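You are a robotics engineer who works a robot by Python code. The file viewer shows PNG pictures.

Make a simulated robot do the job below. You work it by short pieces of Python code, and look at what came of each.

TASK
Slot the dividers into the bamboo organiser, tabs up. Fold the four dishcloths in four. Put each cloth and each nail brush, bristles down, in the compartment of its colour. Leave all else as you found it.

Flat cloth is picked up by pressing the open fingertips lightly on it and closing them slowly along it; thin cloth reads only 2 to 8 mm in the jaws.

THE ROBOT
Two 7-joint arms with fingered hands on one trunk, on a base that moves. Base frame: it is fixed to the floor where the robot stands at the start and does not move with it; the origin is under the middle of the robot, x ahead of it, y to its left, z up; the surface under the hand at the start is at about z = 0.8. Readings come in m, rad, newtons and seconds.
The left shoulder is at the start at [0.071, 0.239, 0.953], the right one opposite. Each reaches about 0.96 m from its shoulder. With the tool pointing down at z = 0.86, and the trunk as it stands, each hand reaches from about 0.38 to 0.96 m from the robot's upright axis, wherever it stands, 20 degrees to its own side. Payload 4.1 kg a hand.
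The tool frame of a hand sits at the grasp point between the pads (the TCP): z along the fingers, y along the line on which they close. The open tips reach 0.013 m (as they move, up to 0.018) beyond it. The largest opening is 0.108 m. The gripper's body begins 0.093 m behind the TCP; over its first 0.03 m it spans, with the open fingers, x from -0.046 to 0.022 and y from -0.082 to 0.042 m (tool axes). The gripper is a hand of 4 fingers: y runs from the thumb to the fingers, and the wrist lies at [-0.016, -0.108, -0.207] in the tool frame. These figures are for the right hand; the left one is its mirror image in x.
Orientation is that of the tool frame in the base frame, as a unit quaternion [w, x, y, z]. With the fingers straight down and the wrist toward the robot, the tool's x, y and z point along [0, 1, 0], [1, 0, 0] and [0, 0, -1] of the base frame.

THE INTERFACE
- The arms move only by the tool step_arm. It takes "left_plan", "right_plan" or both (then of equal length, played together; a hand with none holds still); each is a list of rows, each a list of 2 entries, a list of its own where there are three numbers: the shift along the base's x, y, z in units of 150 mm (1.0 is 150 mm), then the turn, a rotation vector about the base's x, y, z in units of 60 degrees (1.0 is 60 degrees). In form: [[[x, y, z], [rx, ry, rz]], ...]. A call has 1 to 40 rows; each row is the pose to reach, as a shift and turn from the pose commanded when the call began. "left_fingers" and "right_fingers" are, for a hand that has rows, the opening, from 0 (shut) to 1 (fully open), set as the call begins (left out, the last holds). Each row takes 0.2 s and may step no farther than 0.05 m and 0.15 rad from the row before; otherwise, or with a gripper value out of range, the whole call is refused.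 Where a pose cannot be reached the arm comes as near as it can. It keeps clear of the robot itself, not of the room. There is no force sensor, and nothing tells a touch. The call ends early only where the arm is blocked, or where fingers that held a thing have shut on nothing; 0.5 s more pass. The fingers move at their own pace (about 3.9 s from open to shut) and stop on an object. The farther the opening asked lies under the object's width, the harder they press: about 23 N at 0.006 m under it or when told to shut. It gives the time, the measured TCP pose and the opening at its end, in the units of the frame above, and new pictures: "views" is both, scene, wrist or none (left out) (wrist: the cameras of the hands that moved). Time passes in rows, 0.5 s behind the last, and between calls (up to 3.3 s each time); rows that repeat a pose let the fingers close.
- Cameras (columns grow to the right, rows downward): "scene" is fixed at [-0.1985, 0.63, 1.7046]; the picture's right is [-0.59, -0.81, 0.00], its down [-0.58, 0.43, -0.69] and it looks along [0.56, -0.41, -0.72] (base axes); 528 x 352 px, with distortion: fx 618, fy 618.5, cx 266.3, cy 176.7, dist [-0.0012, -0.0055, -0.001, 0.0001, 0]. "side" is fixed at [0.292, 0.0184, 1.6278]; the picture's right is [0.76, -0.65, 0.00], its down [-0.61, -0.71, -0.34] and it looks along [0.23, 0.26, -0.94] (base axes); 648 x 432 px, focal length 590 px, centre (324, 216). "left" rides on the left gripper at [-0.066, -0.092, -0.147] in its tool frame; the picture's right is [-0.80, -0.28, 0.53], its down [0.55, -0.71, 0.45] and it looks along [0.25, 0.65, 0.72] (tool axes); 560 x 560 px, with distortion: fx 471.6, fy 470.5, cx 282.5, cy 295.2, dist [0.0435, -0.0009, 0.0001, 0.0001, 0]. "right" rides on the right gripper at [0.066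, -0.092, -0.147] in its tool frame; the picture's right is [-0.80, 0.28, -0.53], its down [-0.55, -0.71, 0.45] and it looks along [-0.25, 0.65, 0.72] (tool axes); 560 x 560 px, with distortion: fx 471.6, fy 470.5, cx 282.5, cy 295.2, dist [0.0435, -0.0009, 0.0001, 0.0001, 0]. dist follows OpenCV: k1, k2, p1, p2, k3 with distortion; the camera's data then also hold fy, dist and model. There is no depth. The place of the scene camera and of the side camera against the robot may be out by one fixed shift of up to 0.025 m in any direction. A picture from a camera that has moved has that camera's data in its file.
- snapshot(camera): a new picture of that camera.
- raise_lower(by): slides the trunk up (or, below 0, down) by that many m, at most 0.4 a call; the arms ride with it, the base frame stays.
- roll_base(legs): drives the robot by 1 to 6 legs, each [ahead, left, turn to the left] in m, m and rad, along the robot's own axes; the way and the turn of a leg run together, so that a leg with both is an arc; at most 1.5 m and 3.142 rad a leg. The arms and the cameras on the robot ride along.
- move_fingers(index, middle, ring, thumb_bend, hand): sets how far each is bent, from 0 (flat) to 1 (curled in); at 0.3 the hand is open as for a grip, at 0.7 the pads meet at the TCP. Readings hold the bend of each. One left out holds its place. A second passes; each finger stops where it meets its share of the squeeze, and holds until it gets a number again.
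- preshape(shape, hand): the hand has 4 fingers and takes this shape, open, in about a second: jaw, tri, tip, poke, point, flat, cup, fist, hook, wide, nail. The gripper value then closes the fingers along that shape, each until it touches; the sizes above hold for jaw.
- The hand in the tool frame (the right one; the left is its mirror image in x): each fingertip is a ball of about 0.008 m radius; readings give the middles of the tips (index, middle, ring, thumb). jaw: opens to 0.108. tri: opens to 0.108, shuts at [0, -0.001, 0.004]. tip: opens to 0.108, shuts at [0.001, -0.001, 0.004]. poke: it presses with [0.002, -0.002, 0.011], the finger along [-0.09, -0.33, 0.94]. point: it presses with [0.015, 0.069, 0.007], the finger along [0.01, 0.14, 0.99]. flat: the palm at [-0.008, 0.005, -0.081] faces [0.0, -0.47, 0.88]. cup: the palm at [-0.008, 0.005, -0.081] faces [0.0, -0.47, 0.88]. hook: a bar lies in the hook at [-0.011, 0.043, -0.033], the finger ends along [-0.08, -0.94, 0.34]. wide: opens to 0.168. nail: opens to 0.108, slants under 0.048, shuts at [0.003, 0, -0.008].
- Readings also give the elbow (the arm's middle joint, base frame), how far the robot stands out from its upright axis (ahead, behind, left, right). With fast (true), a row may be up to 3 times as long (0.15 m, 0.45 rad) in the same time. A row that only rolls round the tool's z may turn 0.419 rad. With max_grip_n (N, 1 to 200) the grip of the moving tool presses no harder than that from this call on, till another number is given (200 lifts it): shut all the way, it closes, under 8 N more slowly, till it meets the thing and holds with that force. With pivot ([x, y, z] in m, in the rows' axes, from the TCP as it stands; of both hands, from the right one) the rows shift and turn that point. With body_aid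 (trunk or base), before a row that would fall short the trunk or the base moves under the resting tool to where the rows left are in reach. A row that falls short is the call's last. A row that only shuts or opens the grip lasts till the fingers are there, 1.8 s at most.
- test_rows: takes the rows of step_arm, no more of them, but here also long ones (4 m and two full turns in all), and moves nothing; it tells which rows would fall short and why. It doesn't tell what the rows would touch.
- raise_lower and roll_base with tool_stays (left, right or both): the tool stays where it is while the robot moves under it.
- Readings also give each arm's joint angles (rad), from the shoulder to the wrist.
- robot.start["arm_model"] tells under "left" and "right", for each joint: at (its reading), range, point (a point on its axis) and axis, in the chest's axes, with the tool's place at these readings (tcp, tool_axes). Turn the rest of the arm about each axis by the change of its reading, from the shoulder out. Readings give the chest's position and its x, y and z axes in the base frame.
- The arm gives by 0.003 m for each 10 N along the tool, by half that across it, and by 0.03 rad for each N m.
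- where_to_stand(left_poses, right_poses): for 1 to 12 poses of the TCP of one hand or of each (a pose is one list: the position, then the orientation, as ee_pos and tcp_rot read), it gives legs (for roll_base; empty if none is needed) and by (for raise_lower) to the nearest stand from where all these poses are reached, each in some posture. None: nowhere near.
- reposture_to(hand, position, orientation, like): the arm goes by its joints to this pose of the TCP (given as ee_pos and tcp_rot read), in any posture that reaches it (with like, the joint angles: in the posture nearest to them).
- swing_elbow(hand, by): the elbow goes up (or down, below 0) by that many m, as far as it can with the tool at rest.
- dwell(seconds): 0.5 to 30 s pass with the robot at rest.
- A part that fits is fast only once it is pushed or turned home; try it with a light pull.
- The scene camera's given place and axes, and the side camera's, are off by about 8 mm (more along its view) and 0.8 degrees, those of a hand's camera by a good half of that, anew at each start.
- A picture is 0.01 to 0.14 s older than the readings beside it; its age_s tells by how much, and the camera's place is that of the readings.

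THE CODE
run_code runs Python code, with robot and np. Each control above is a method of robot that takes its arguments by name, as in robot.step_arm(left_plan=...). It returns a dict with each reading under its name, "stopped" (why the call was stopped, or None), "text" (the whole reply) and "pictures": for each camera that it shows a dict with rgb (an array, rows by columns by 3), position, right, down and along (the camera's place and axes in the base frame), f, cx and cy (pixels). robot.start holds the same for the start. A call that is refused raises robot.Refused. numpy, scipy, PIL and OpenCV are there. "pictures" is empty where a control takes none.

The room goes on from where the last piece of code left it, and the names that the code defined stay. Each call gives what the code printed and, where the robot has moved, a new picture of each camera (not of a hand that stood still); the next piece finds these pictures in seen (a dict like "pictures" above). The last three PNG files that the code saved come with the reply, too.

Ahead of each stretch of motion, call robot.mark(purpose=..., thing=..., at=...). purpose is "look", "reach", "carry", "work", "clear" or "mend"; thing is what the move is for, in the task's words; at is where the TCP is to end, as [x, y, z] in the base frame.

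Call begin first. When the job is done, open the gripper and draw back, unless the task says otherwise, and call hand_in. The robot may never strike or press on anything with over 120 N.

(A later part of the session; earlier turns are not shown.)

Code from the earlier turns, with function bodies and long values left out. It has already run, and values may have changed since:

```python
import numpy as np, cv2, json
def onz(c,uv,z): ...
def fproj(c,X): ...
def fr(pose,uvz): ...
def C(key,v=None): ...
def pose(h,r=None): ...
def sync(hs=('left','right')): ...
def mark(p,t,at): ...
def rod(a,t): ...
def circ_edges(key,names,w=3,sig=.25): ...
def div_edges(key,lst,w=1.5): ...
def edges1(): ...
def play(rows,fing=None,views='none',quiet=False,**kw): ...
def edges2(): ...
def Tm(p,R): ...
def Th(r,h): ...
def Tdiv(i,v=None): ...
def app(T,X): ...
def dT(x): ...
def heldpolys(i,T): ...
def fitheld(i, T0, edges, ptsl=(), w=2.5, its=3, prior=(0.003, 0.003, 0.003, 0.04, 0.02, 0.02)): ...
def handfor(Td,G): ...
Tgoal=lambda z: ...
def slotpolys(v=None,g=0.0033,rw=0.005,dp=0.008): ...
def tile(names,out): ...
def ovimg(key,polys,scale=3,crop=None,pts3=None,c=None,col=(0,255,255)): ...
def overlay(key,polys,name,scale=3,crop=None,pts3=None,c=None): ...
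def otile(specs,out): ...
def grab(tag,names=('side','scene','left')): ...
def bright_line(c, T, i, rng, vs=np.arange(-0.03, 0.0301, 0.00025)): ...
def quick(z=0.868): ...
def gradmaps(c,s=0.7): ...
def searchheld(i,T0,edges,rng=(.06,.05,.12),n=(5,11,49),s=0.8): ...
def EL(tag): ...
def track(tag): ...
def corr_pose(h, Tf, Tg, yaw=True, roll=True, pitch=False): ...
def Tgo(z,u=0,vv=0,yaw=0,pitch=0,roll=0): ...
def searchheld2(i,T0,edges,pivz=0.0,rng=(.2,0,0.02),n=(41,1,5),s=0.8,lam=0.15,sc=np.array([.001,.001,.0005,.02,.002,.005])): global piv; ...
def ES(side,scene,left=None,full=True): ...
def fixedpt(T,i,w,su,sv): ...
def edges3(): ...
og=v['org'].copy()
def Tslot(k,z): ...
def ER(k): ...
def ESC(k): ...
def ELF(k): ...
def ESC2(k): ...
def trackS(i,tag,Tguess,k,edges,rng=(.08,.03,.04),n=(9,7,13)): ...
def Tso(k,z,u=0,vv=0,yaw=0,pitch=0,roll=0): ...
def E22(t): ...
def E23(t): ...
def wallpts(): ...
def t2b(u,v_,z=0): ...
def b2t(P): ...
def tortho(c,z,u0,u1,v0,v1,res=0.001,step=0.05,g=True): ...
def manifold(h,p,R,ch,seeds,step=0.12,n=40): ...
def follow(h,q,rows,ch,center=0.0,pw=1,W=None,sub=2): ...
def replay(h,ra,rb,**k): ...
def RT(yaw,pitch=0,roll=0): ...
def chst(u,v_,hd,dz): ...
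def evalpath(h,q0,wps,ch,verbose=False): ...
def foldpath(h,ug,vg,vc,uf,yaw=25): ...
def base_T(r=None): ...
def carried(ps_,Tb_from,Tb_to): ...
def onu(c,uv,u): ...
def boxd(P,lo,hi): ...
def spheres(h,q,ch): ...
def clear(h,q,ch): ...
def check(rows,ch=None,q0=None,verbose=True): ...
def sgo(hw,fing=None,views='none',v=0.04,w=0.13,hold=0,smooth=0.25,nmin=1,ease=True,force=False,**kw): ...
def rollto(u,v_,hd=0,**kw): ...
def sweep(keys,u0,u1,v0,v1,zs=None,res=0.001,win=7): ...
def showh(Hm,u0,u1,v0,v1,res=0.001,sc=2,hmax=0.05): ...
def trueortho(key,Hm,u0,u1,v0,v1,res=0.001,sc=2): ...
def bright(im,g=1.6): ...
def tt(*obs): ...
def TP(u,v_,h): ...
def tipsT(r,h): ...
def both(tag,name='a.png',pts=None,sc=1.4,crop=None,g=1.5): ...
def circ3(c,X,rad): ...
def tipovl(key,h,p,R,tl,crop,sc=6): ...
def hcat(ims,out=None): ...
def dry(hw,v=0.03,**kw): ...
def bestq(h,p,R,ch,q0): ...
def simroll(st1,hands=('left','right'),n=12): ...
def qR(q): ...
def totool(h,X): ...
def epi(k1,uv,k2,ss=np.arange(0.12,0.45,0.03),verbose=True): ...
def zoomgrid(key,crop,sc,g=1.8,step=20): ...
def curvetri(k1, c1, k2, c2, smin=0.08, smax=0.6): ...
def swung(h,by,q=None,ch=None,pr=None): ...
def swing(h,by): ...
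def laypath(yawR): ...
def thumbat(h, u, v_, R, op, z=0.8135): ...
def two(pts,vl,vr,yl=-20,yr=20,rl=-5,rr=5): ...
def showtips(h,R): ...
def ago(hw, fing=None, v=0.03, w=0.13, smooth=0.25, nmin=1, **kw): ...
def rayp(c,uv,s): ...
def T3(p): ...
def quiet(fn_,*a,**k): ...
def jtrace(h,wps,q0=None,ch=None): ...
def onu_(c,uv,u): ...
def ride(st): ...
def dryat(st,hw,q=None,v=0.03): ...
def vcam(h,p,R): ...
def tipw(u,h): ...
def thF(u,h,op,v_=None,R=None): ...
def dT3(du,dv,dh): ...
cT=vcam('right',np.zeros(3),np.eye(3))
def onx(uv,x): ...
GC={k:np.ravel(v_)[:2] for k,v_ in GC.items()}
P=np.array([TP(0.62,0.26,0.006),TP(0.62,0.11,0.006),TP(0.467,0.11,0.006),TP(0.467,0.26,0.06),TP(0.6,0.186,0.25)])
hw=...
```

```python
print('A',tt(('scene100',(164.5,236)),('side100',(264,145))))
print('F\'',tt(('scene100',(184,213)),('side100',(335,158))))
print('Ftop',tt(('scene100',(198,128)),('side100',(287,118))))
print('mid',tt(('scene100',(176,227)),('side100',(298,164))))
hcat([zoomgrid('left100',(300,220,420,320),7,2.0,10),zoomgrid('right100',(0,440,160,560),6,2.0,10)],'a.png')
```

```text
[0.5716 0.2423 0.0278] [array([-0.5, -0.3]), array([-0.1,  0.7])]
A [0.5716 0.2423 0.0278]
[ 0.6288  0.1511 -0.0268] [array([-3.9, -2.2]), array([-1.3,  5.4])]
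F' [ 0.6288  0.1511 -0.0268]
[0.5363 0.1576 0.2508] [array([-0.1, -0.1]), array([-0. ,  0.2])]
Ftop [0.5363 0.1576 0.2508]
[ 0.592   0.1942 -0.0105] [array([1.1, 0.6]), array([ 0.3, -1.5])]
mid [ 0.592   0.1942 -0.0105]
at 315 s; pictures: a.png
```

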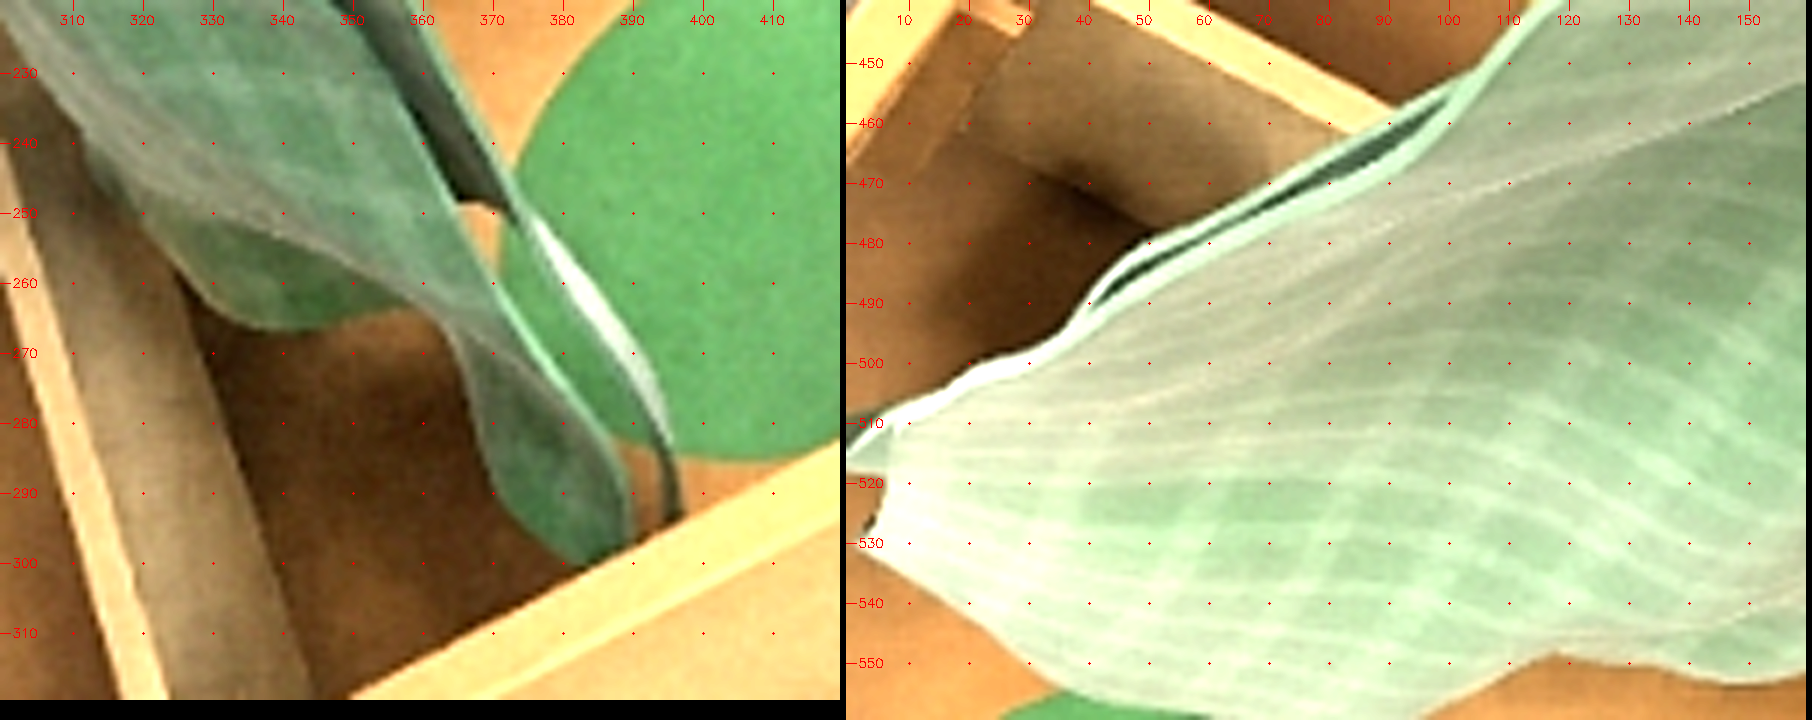

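```python
mark('work','green dishcloth',TP(0.585,0.186,0.05))
back=[(TP(0.614,0.187,0.250),RT(-8,5,0)),(TP(0.598,0.187,0.237),RT(-6,5,0)),(TP(0.567,0.187,0.22),RT(-2,8,0)),(TP(0.537,0.187,0.19),RT(0,10,0)),(TP(0.51,0.187,0.15),RT(0,5,0))]
fwd=[(TP(0.52,0.187,0.12),RT(0,-8,0)),(TP(0.555,0.187,0.092),RT(0,-20,0)),(TP(0.58,0.187,0.065),RT(0,-25,0)),(TP(0.585,0.187,0.05),RT(0,-25,0))]
ok,_=dry({'right':back+fwd})
sgo({'right':back},v=0.014)
grab('101',['left','right','scene','side'])
hcat([zoomgrid('scene101',(120,80,300,300),3.5,1.2,20),zoomgrid('side101',(190,60,380,280),3.5,1.2,20),zoomgrid('left101',(240,0,560,360),1.8,1.7,40)],'a.png')
```

```text
right err 0.0 jm 0.26 {'shelf': 0.074, 'table': 0.088, 'org': 0.008, 'rack': 0.092} qend [ 1.05  0.07 -0.81  0.97  0.65 -1.5   0.88] elb [ 0.3  -0.03  1.07]
arm-arm 0.059 NOT OK
right err 0.0 jm 0.28 {'shelf': 0.073, 'org': 0.058, 'rack': 0.091} qend [ 0.82  0.23 -0.94  1.8   0.14 -1.71  1.19] elb [ 0.26 -0.11  1.01]
arm-arm 0.119 OK
right pos [0.4459 0.3099 0.9491] err mm [-0.3  0.1  0.1] rot err [-0.001 -0.003  0.001] w 0.0 bend [0.7, 0.71, 1.0, 0.7] q [0.833, 0.258, -0.97, 1.82, 0.155, -1.712, 1.222] elbow [0.279, -0.049, 1.015]
t 318.9 stopped None
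at 319 s; pictures: scene, right, side, a.png
```

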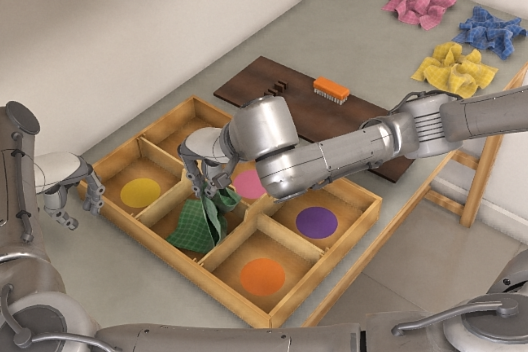

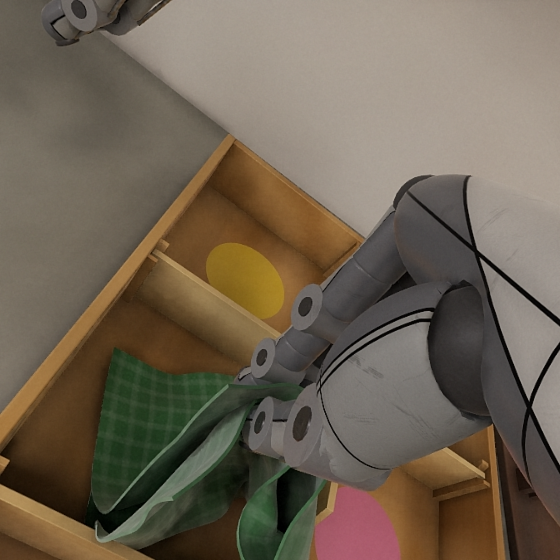

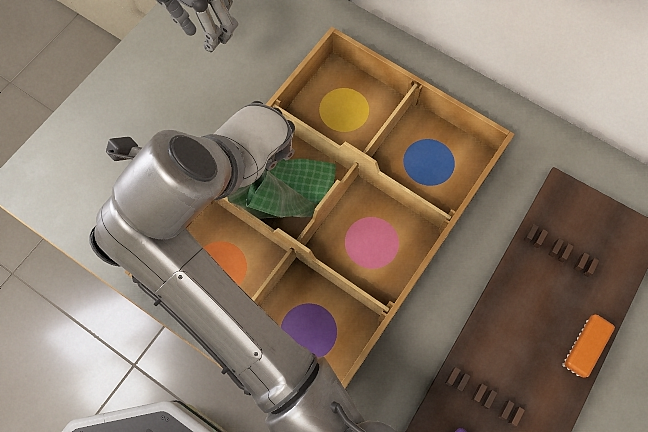

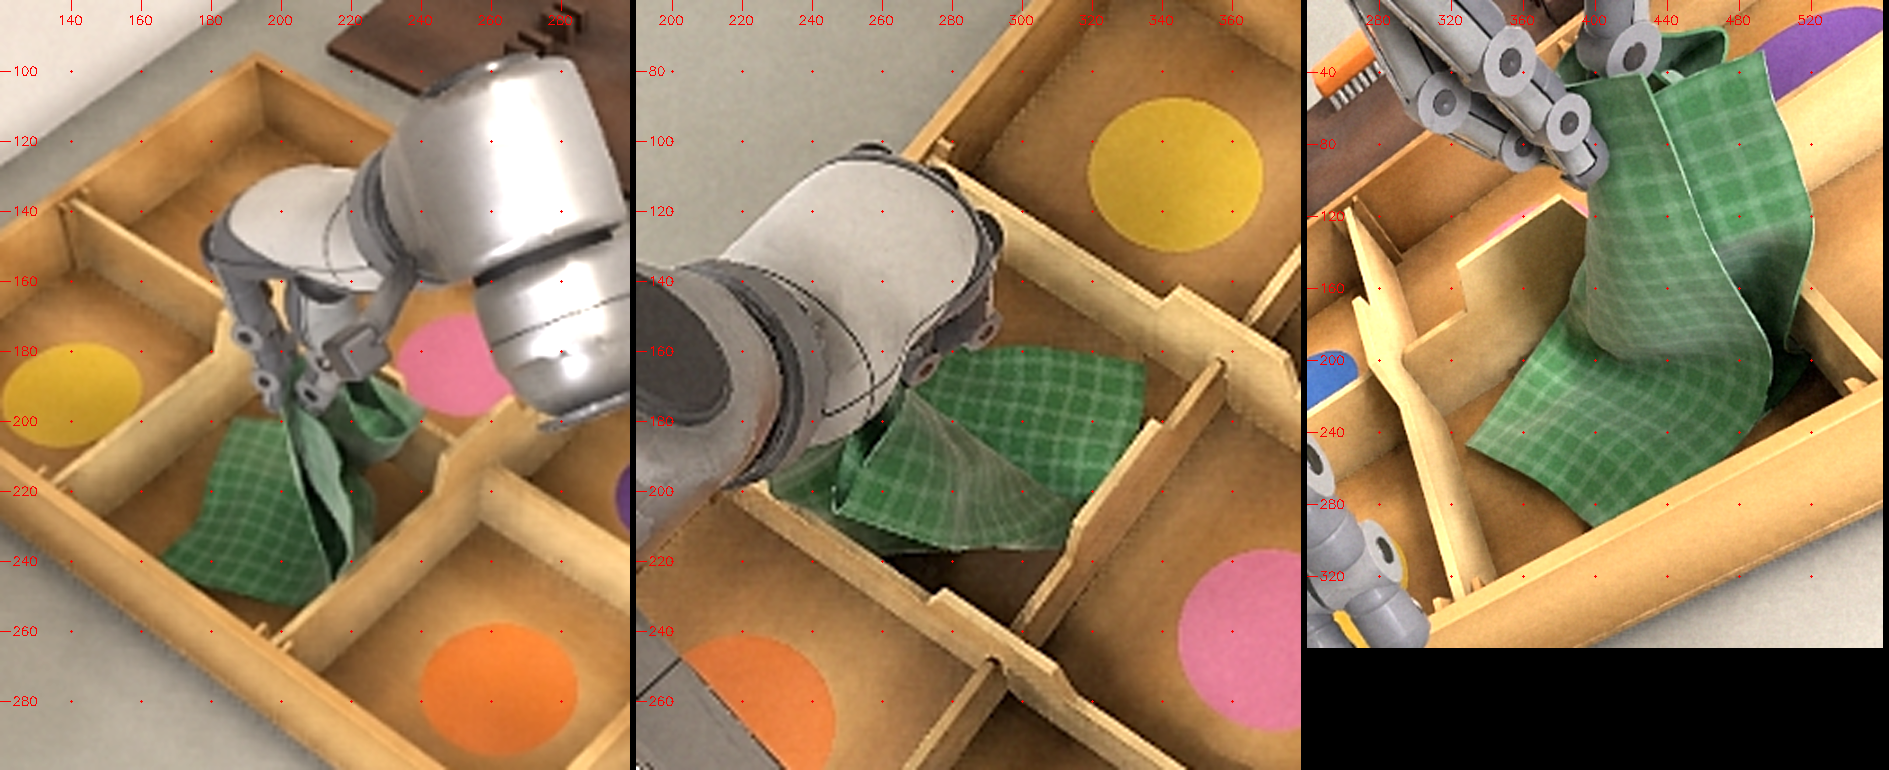

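```python
print('B',T3(np.ravel(onz(C('right101'),(116,347),0.81))), 'F\'',T3(np.ravel(onz(C('side101'),(335,163),0.812))),T3(np.ravel(onz(C('left101'),(329,247),0.812))), tt(('side101',(335,163)),('left101',(329,247))))
print('C',tt(('left101',(427,41)),('right101',(232,383))) )
c97=C('right97')
Rc=np.array([c97['right'],c97['down'],c97['along']]).T; cT_=np.array([cT['right'],cT['down'],cT['along']]).T
R97=Rc@cT_.T; p97=np.array(c97['position'])-R97@np.array(cT['position'])
for nm,a_,b_ in (('DIP',(402,255),(261,357)),('PIP',(430,220),(304,306)),('thDIP',(428,263),(260,421)),('thPIP',(482,244),(302,419))):
    X=TP(*tt(('left97',a_),('right97',b_))); print(nm,np.round(R97.T@(X-p97),4))
hcat([tortho(C('right101'),0.81,0.44,0.65,0.08,0.29,res=0.0003),tortho(C('side101'),0.81,0.44,0.65,0.08,0.29,res=0.0003)],'a.png')
```

```text
[0.614  0.1406 0.0109] [array([-0.6,  0.8]), array([-1.7,  0.4])]
B [0.577 0.245 0.011] F' [0.615 0.14  0.013] [0.612 0.144 0.013] [0.614  0.1406 0.0109]
[0.4897 0.214  0.1689] [array([-2.8, -0.8]), array([-3.9,  2.2])]
C [0.4897 0.214  0.1689]
[ 0.2235 -0.4167  0.0012] [array([0. , 0.1]), array([ 0.2, -0.1])]
DIP [ 0.017   0.0034 -0.0125]
[ 0.1988 -0.4151  0.0151] [array([-0.1,  0.7]), array([ 1.2, -0.5])]
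PIP [ 0.0186  0.0128 -0.0393]
[ 0.2132 -0.4229 -0.0224] [array([0.1, 0.9]), array([ 1.8, -0.6])]
thDIP [ 0.0108 -0.0216 -0.0185]
[ 0.1786 -0.4197 -0.0272] [array([-0.,  0.]), array([ 0.1, -0. ])]
thPIP [ 0.0139 -0.0324 -0.0518]
at 319 s; pictures: a.png
```

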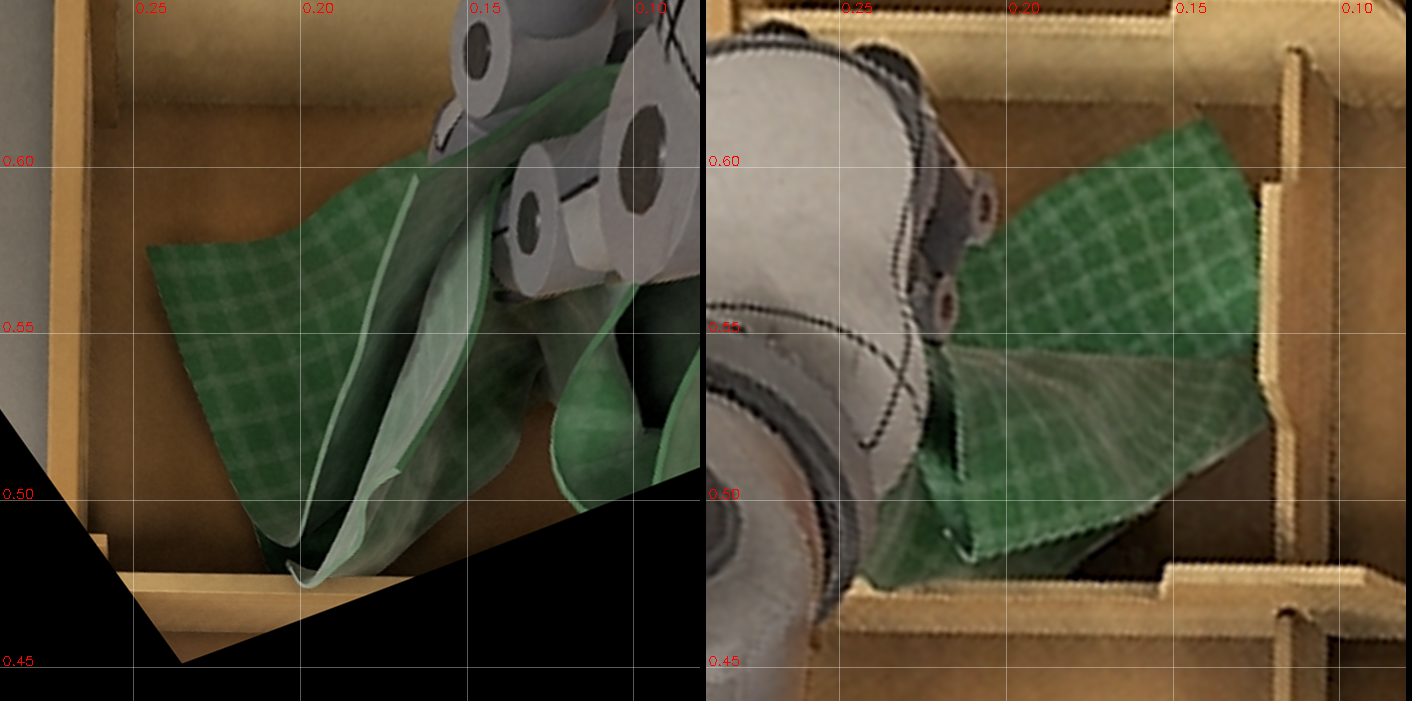

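```python
mark('mend','green dishcloth',TP(0.515,0.19,0.15))
path=[(TP(0.54,0.192,0.19),RT(-15,5,0)),(TP(0.585,0.19,0.232),RT(-28,3,0)),(TP(0.61,0.188,0.245),RT(-32,3,0)),(TP(0.598,0.188,0.237),RT(-32,3,0)),(TP(0.57,0.188,0.22),RT(-30,3,0)),(TP(0.542,0.19,0.19),RT(-28,3,0)),(TP(0.52,0.19,0.155),RT(-25,0,0))]
ok,_=dry({'right':path})
if ok:
    sgo({'right':path},v=0.016,smooth=0.15)
    grab('102',['left','right','scene','side'])
    hcat([zoomgrid('scene102',(120,80,300,300),3.2,1.2,20),tortho(C('side102'),0.81,0.44,0.65,0.08,0.29,res=0.0003),zoomgrid('left102',(240,0,560,360),1.8,1.7,40)],'a.png')
```

```text
right err 0.0 jm 0.02 {'shelf': 0.081, 'org': 0.065, 'rack': 0.099} qend [ 0.9   0.1  -0.89  1.6   0.13 -1.96  1.49] elb [ 0.27 -0.05  1.03]
arm-arm 0.08 OK
right err 0.0 jm 0.01 {'shelf': 0.073, 'org': 0.066, 'rack': 0.097} qend [ 0.91  0.1  -0.9   1.6   0.14 -1.96  1.5 ] elb [ 0.27 -0.05  1.03]
arm-arm 0.079 OK
right pos [0.4552 0.3152 0.9539] err mm [ 0.1 -0.1 -0.1] rot err [ 0.003 -0.    -0.003] w 0.0 bend [0.7, 0.71, 1.0, 0.7] q [1.091, 0.284, -1.155, 1.693, 0.483, -1.902, 1.805] elbow [0.326, -0.018, 1.096]
t 323.5 stopped None
at 324 s; pictures: scene, right, side, a.png
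```

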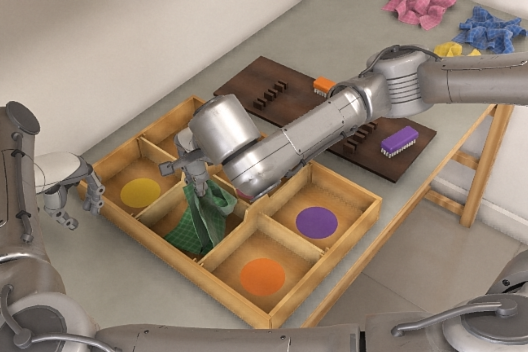

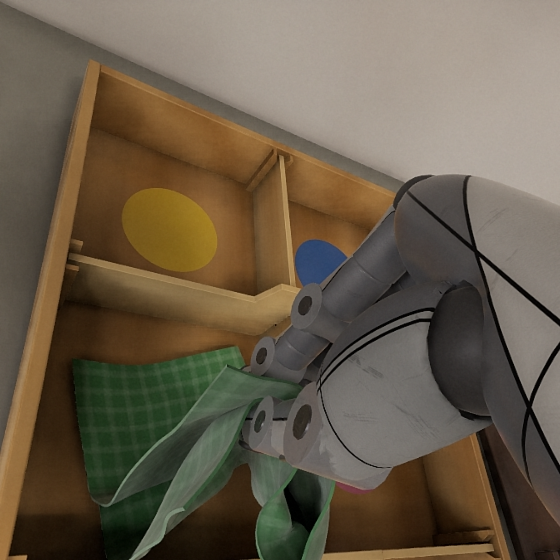

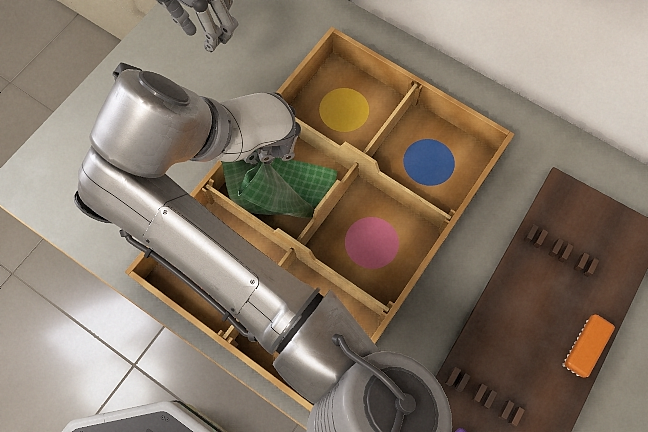

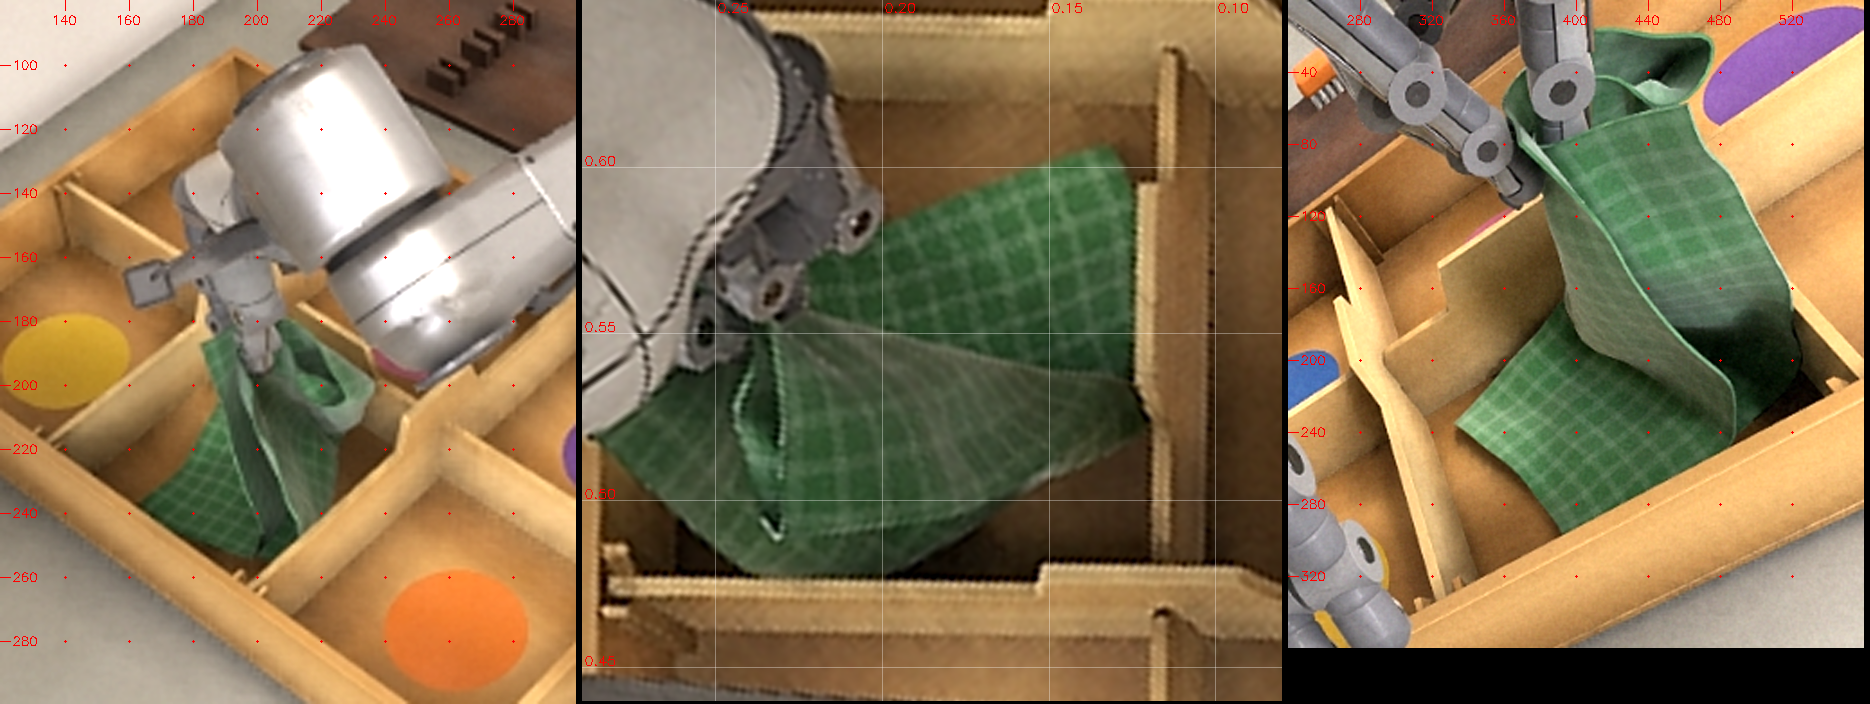

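```python
path=[(TP(0.525,0.215,0.165),RT(-15,0,5)),(TP(0.527,0.25,0.165),RT(-8,-2,10))]
ok,_=dry({'right':path})
if ok:
    sgo({'right':path},v=0.012,smooth=0.15)
    grab('103',['left','right','scene','side'])
    hcat([zoomgrid('scene103',(120,80,300,300),3.2,1.2,20),tortho(C('side103'),0.81,0.44,0.65,0.08,0.29,res=0.0003),tortho(C('right103'),0.81,0.44,0.65,0.08,0.29,res=0.00035)],'a.png')
```

```text
right err 0.0 jm 0.14 {} qend [ 1.11  0.31 -1.16  1.7   0.52 -1.58  1.67] elb [ 0.32 -0.11  1.1 ]
arm-arm 0.087 OK
right err 0.0 jm 0.14 {} qend [ 1.11  0.31 -1.16  1.7   0.52 -1.57  1.67] elb [ 0.32 -0.11  1.1 ]
arm-arm 0.087 OK
right pos [0.4469 0.375  0.9641] err mm [ 0.2 -0.1  0.1] rot err [-0.002  0.001 -0.002] w 0.0 bend [0.7, 0.71, 1.0, 0.7] q [1.094, 0.302, -1.138, 1.707, 0.503, -1.595, 1.655] elbow [0.329, -0.023, 1.0989]
t 325.7 stopped None
at 326 s; pictures: scene, right, side, a.png
```

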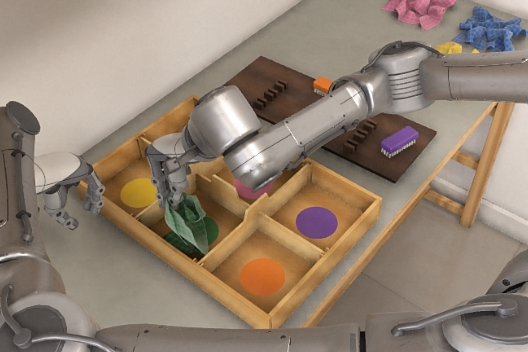

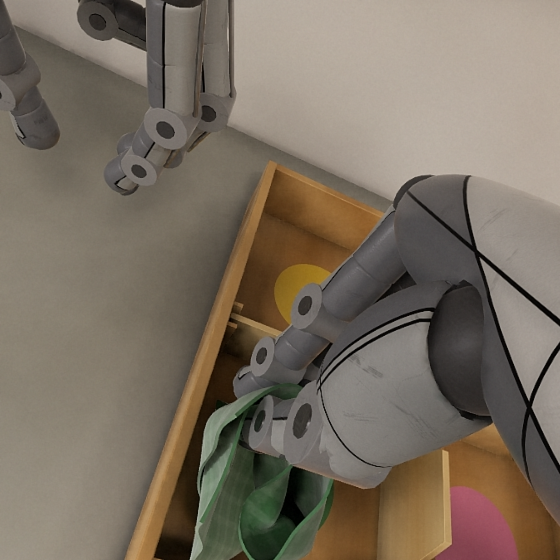

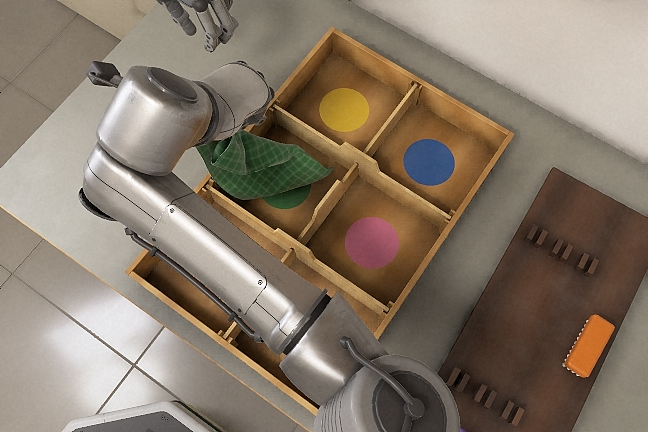

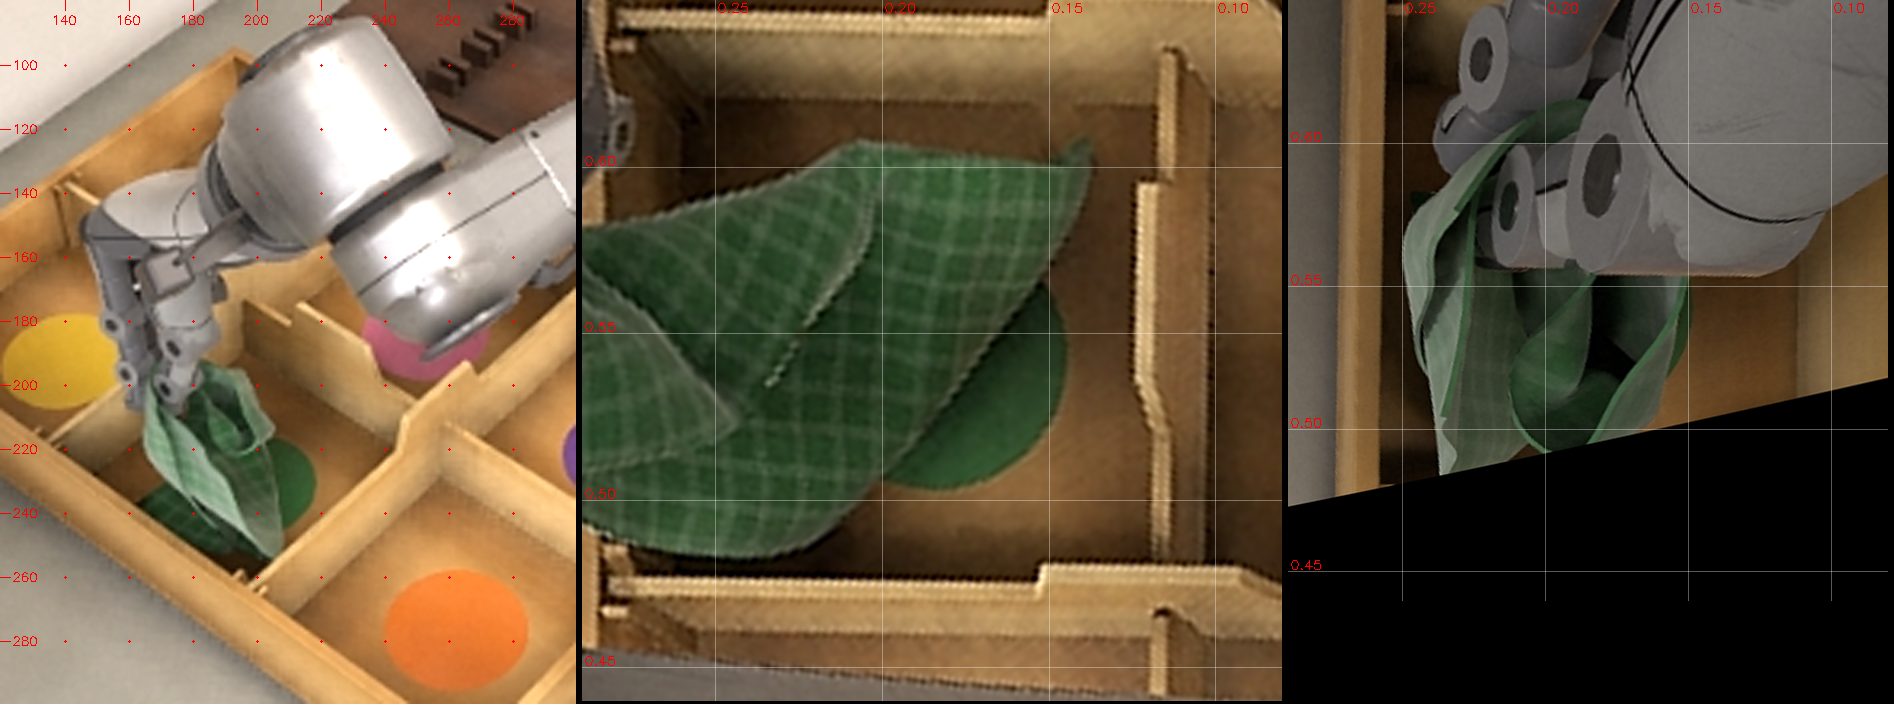

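```python
path=[(TP(0.55,0.215,0.22),RT(-12,4,3)),(TP(0.585,0.185,0.27),RT(-20,6,0))]
sgo({'right':path},v=0.02,hold=3)
grab('104',['left','right','scene','side'])
hcat([zoomgrid('scene104',(120,80,280,280),3.5,1.2,20),zoomgrid('side104',(210,40,370,240),3.5,1.2,20),zoomgrid('left104',(240,120,460,340),3.2,1.9,20)],'a.png')
```

```text
right err 0.0 jm 0.18 {'shelf': 0.065} qend [ 1.33  0.36 -1.14  1.61  0.6  -1.82  1.67] elb [ 0.35 -0.1   1.19]
arm-arm 0.087 OK
right pos [0.5194 0.3268 1.0689] err mm [ 0.2 -0.1 -0.1] rot err [-0.005 -0.001  0.004] w 0.0 bend [0.7, 0.71, 1.0, 0.7] q [1.286, 0.335, -1.087, 1.614, 0.546, -1.855, 1.625] elbow [0.353, -0.007, 1.175]
t 328.9 stopped None
at 330 s; pictures: scene, right, side, a.png
```

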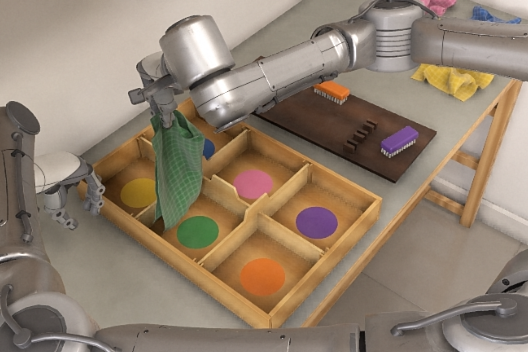

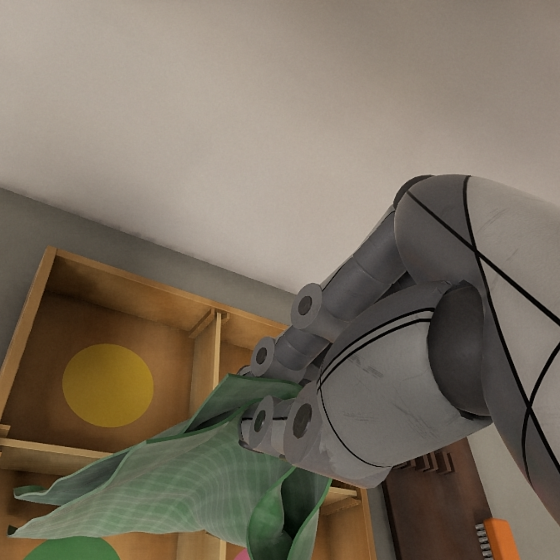

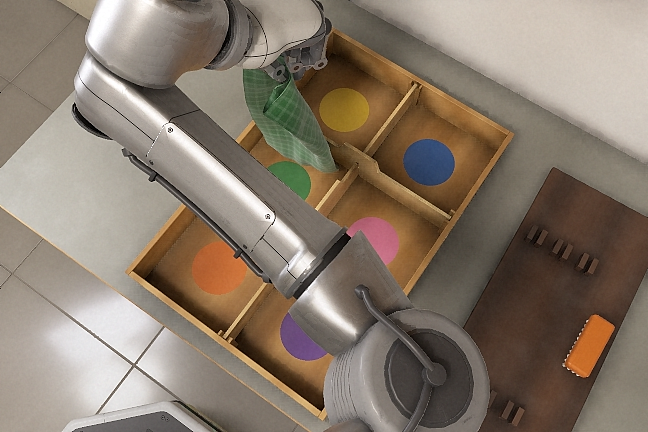

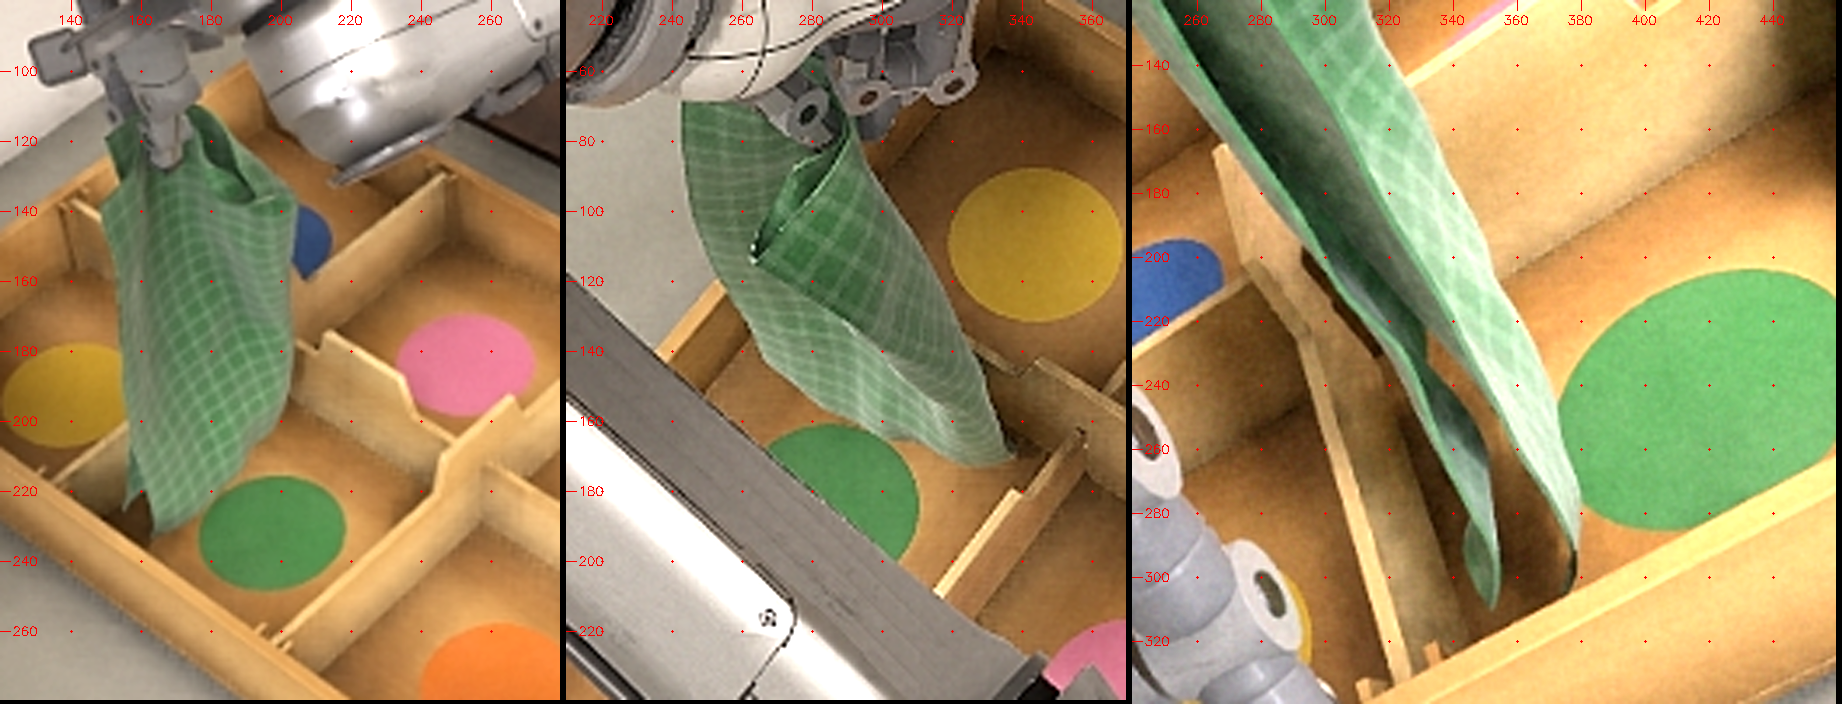

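```python
print('A',tt(('scene104',(163.5,232)),('left104',(376,305))), tt(('right104',(8,534)),('left104',(376,305))))
print('B',tt(('scene104',(155.5,225)),('left104',(352,310))), tt(('right104',(13,492)),('left104',(352,310))))
print('F\'',tt(('scene104',(200,199)),('side104',(337,171))))
print('F',tt(('scene104',(203,137)),('side104',(263,114))))
for hh in (0.02,0.035,0.05): print(T3(np.ravel(onz(C('side104'),(337,171),0.799+hh))))
```

```text
[0.5933 0.2255 0.0084] [array([ 0.1, -1. ]), array([1.9, 1.5])]
[0.5846 0.2354 0.0234] [array([  3.2, -11.4]), array([ 8.3, -3.6])]
A [0.5933 0.2255 0.0084] [0.5846 0.2354 0.0234]
[0.6093 0.2285 0.0208] [array([ 0.1, -1.3]), array([2.6, 1.8])]
[0.6026 0.2414 0.0401] [array([ 1.5, -5.1]), array([ 4. , -1.5])]
B [0.6093 0.2285 0.0208] [0.6026 0.2414 0.0401]
[0.5988 0.1273 0.0133] [array([-2.9, -1.6]), array([-0.9,  4.1])]
F' [0.5988 0.1273 0.0133]
[0.5146 0.1757 0.2608] [array([-3.6, -2.2]), array([-1.2,  5.8])]
F [0.5146 0.1757 0.2608]
[0.603 0.128 0.02 ]
[0.597 0.125 0.035]
[0.591 0.121 0.05 ]
at 330 s; pictures: none, as the robot has not moved
```

```python
mark('work','green dishcloth',TP(0.585,0.187,0.05))
back=[(TP(0.606,0.189,0.256),RT(-22,5,0)),(TP(0.595,0.19,0.241),RT(-22,5,0)),(TP(0.567,0.191,0.222),RT(-22,5,0)),(TP(0.54,0.192,0.19),RT(-22,5,0)),(TP(0.517,0.193,0.152),RT(-20,0,0))]
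sgo({'right':back},v=0.014)
grab('105',['left','right','scene','side'])
hcat([zoomgrid('scene105',(120,80,300,300),3.2,1.2,20),tortho(C('right105'),0.81,0.44,0.65,0.08,0.29,res=0.00035),zoomgrid('left105',(240,0,560,360),1.8,1.7,40)],'a.png')
```

```text
right err 0.0 jm 0.15 {'shelf': 0.065} qend [ 1.15  0.34 -1.25  1.72  0.55 -1.81  1.82] elb [ 0.32 -0.11  1.12]
arm-arm 0.097 OK
right pos [0.4511 0.3177 0.951 ] err mm [-0.3  0.3 -0. ] rot err [-0.006  0.003 -0.003] w 0.0 bend [0.7, 0.71, 1.0, 0.7] q [1.093, 0.305, -1.178, 1.721, 0.489, -1.852, 1.756] elbow [0.329, -0.025, 1.099]
t 333.0 stopped None
at 333 s; pictures: scene, right, side, a.png
```

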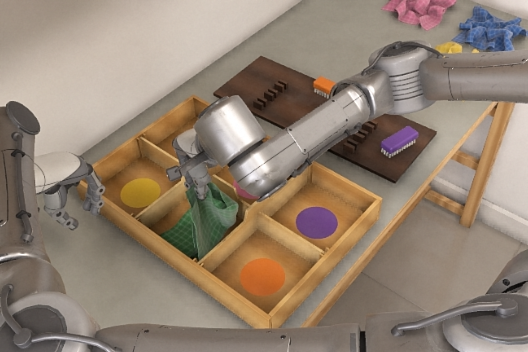

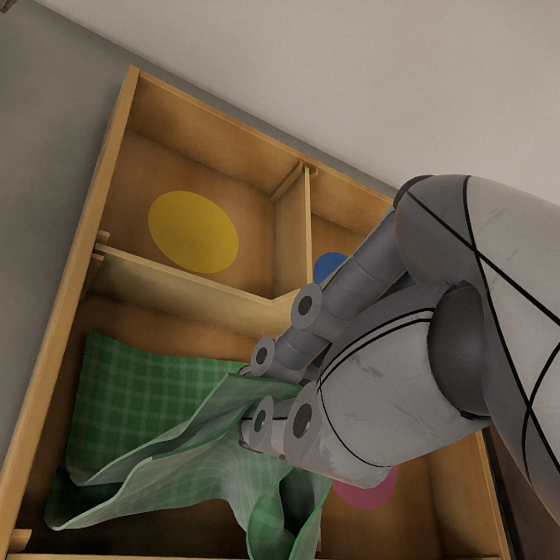

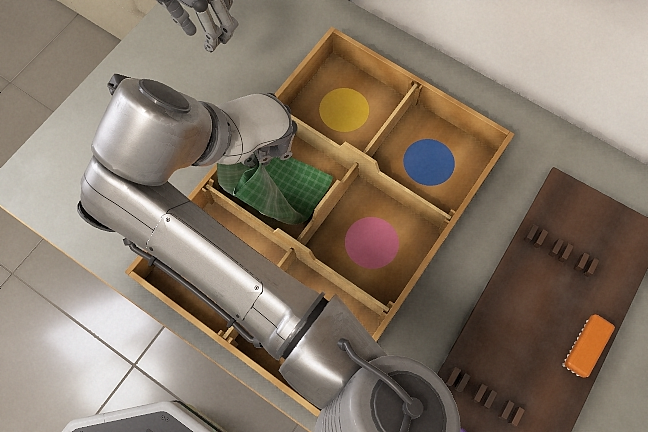

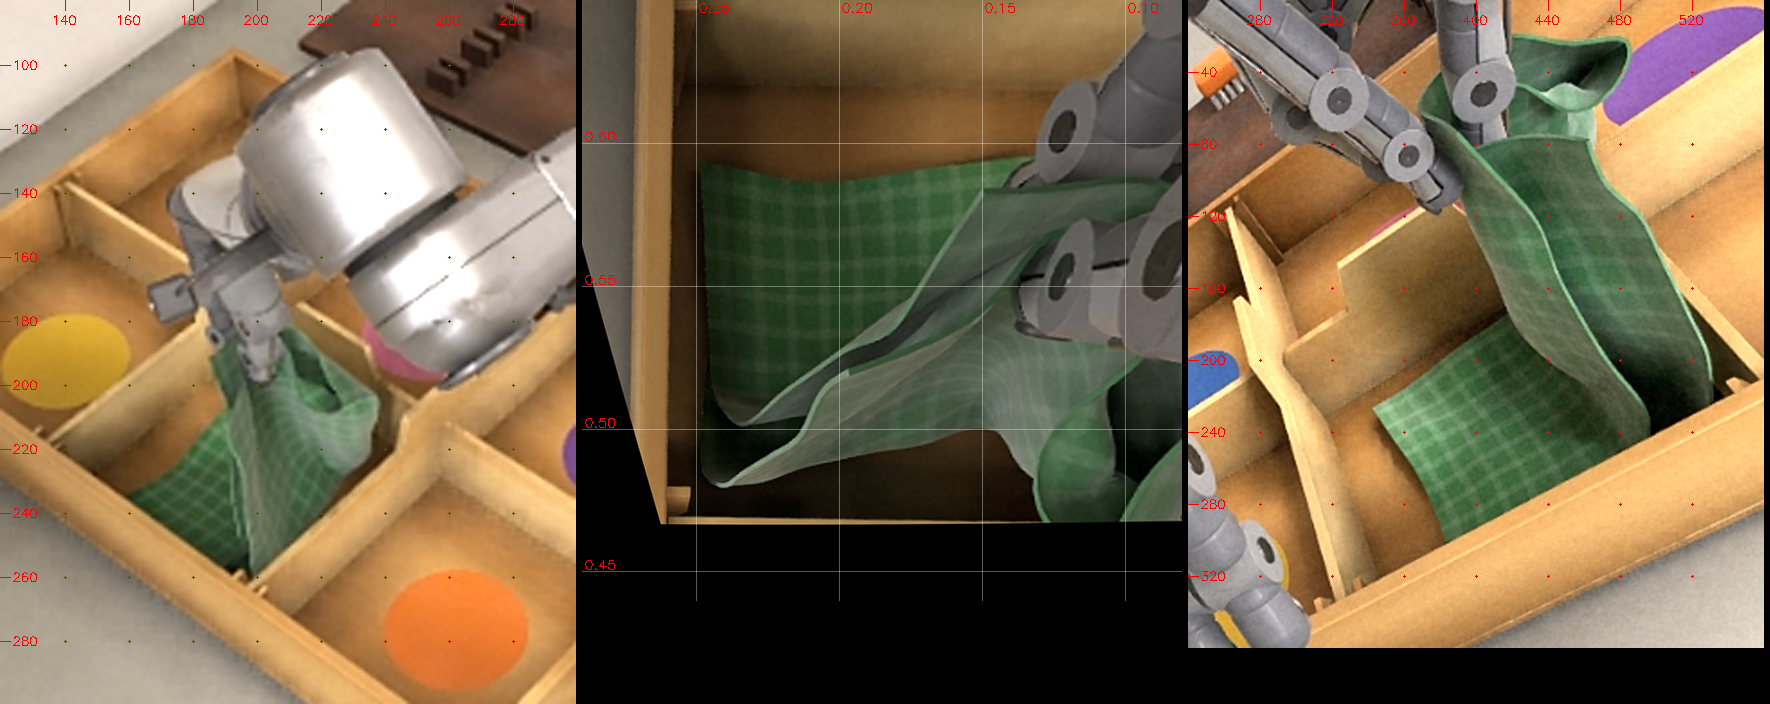

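```python
fwd=[(TP(0.525,0.195,0.125),RT(-12,-12,0)),(TP(0.552,0.197,0.095),RT(-3,-25,0)),(TP(0.57,0.198,0.068),RT(3,-30,0)),(TP(0.574,0.198,0.05),RT(3,-30,0))]
ok,_=dry({'right':fwd})
import dis
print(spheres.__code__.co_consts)
```

```text
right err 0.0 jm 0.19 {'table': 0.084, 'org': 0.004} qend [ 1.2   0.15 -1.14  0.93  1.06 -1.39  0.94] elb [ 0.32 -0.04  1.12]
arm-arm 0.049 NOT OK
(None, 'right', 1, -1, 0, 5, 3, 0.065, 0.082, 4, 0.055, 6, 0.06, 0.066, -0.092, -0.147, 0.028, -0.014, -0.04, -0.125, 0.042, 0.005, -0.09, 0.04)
at 333 s; pictures: none, as the robot has not moved
```

```python
sgo({'right':fwd},v=0.012,force=True)
grab('106',['left','right','scene','side'])
hcat([zoomgrid('scene106',(120,130,280,300),3.6,1.2,20),zoomgrid('right106',(60,240,420,560),1.9,1.8,40),zoomgrid('left106',(280,80,560,340),2.2,1.9,40)],'a.png')
```

```text
right err 0.0 jm 0.19 {'table': 0.084, 'org': 0.004} qend [ 1.21  0.15 -1.14  0.93  1.06 -1.39  0.94] elb [ 0.32 -0.04  1.12]
arm-arm 0.049 NOT OK
right pos [0.5058 0.3369 0.8507] err mm [0.5 0.2 1.7] rot err [-0.002 -0.009 -0.004] w 0.0 bend [0.7, 0.71, 1.0, 0.7] q [1.18, 0.145, -1.091, 0.958, 0.997, -1.424, 0.941] elbow [0.317, 0.043, 1.117]
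t 336.2 stopped None
at 336 s; pictures: scene, right, side, a.png
```

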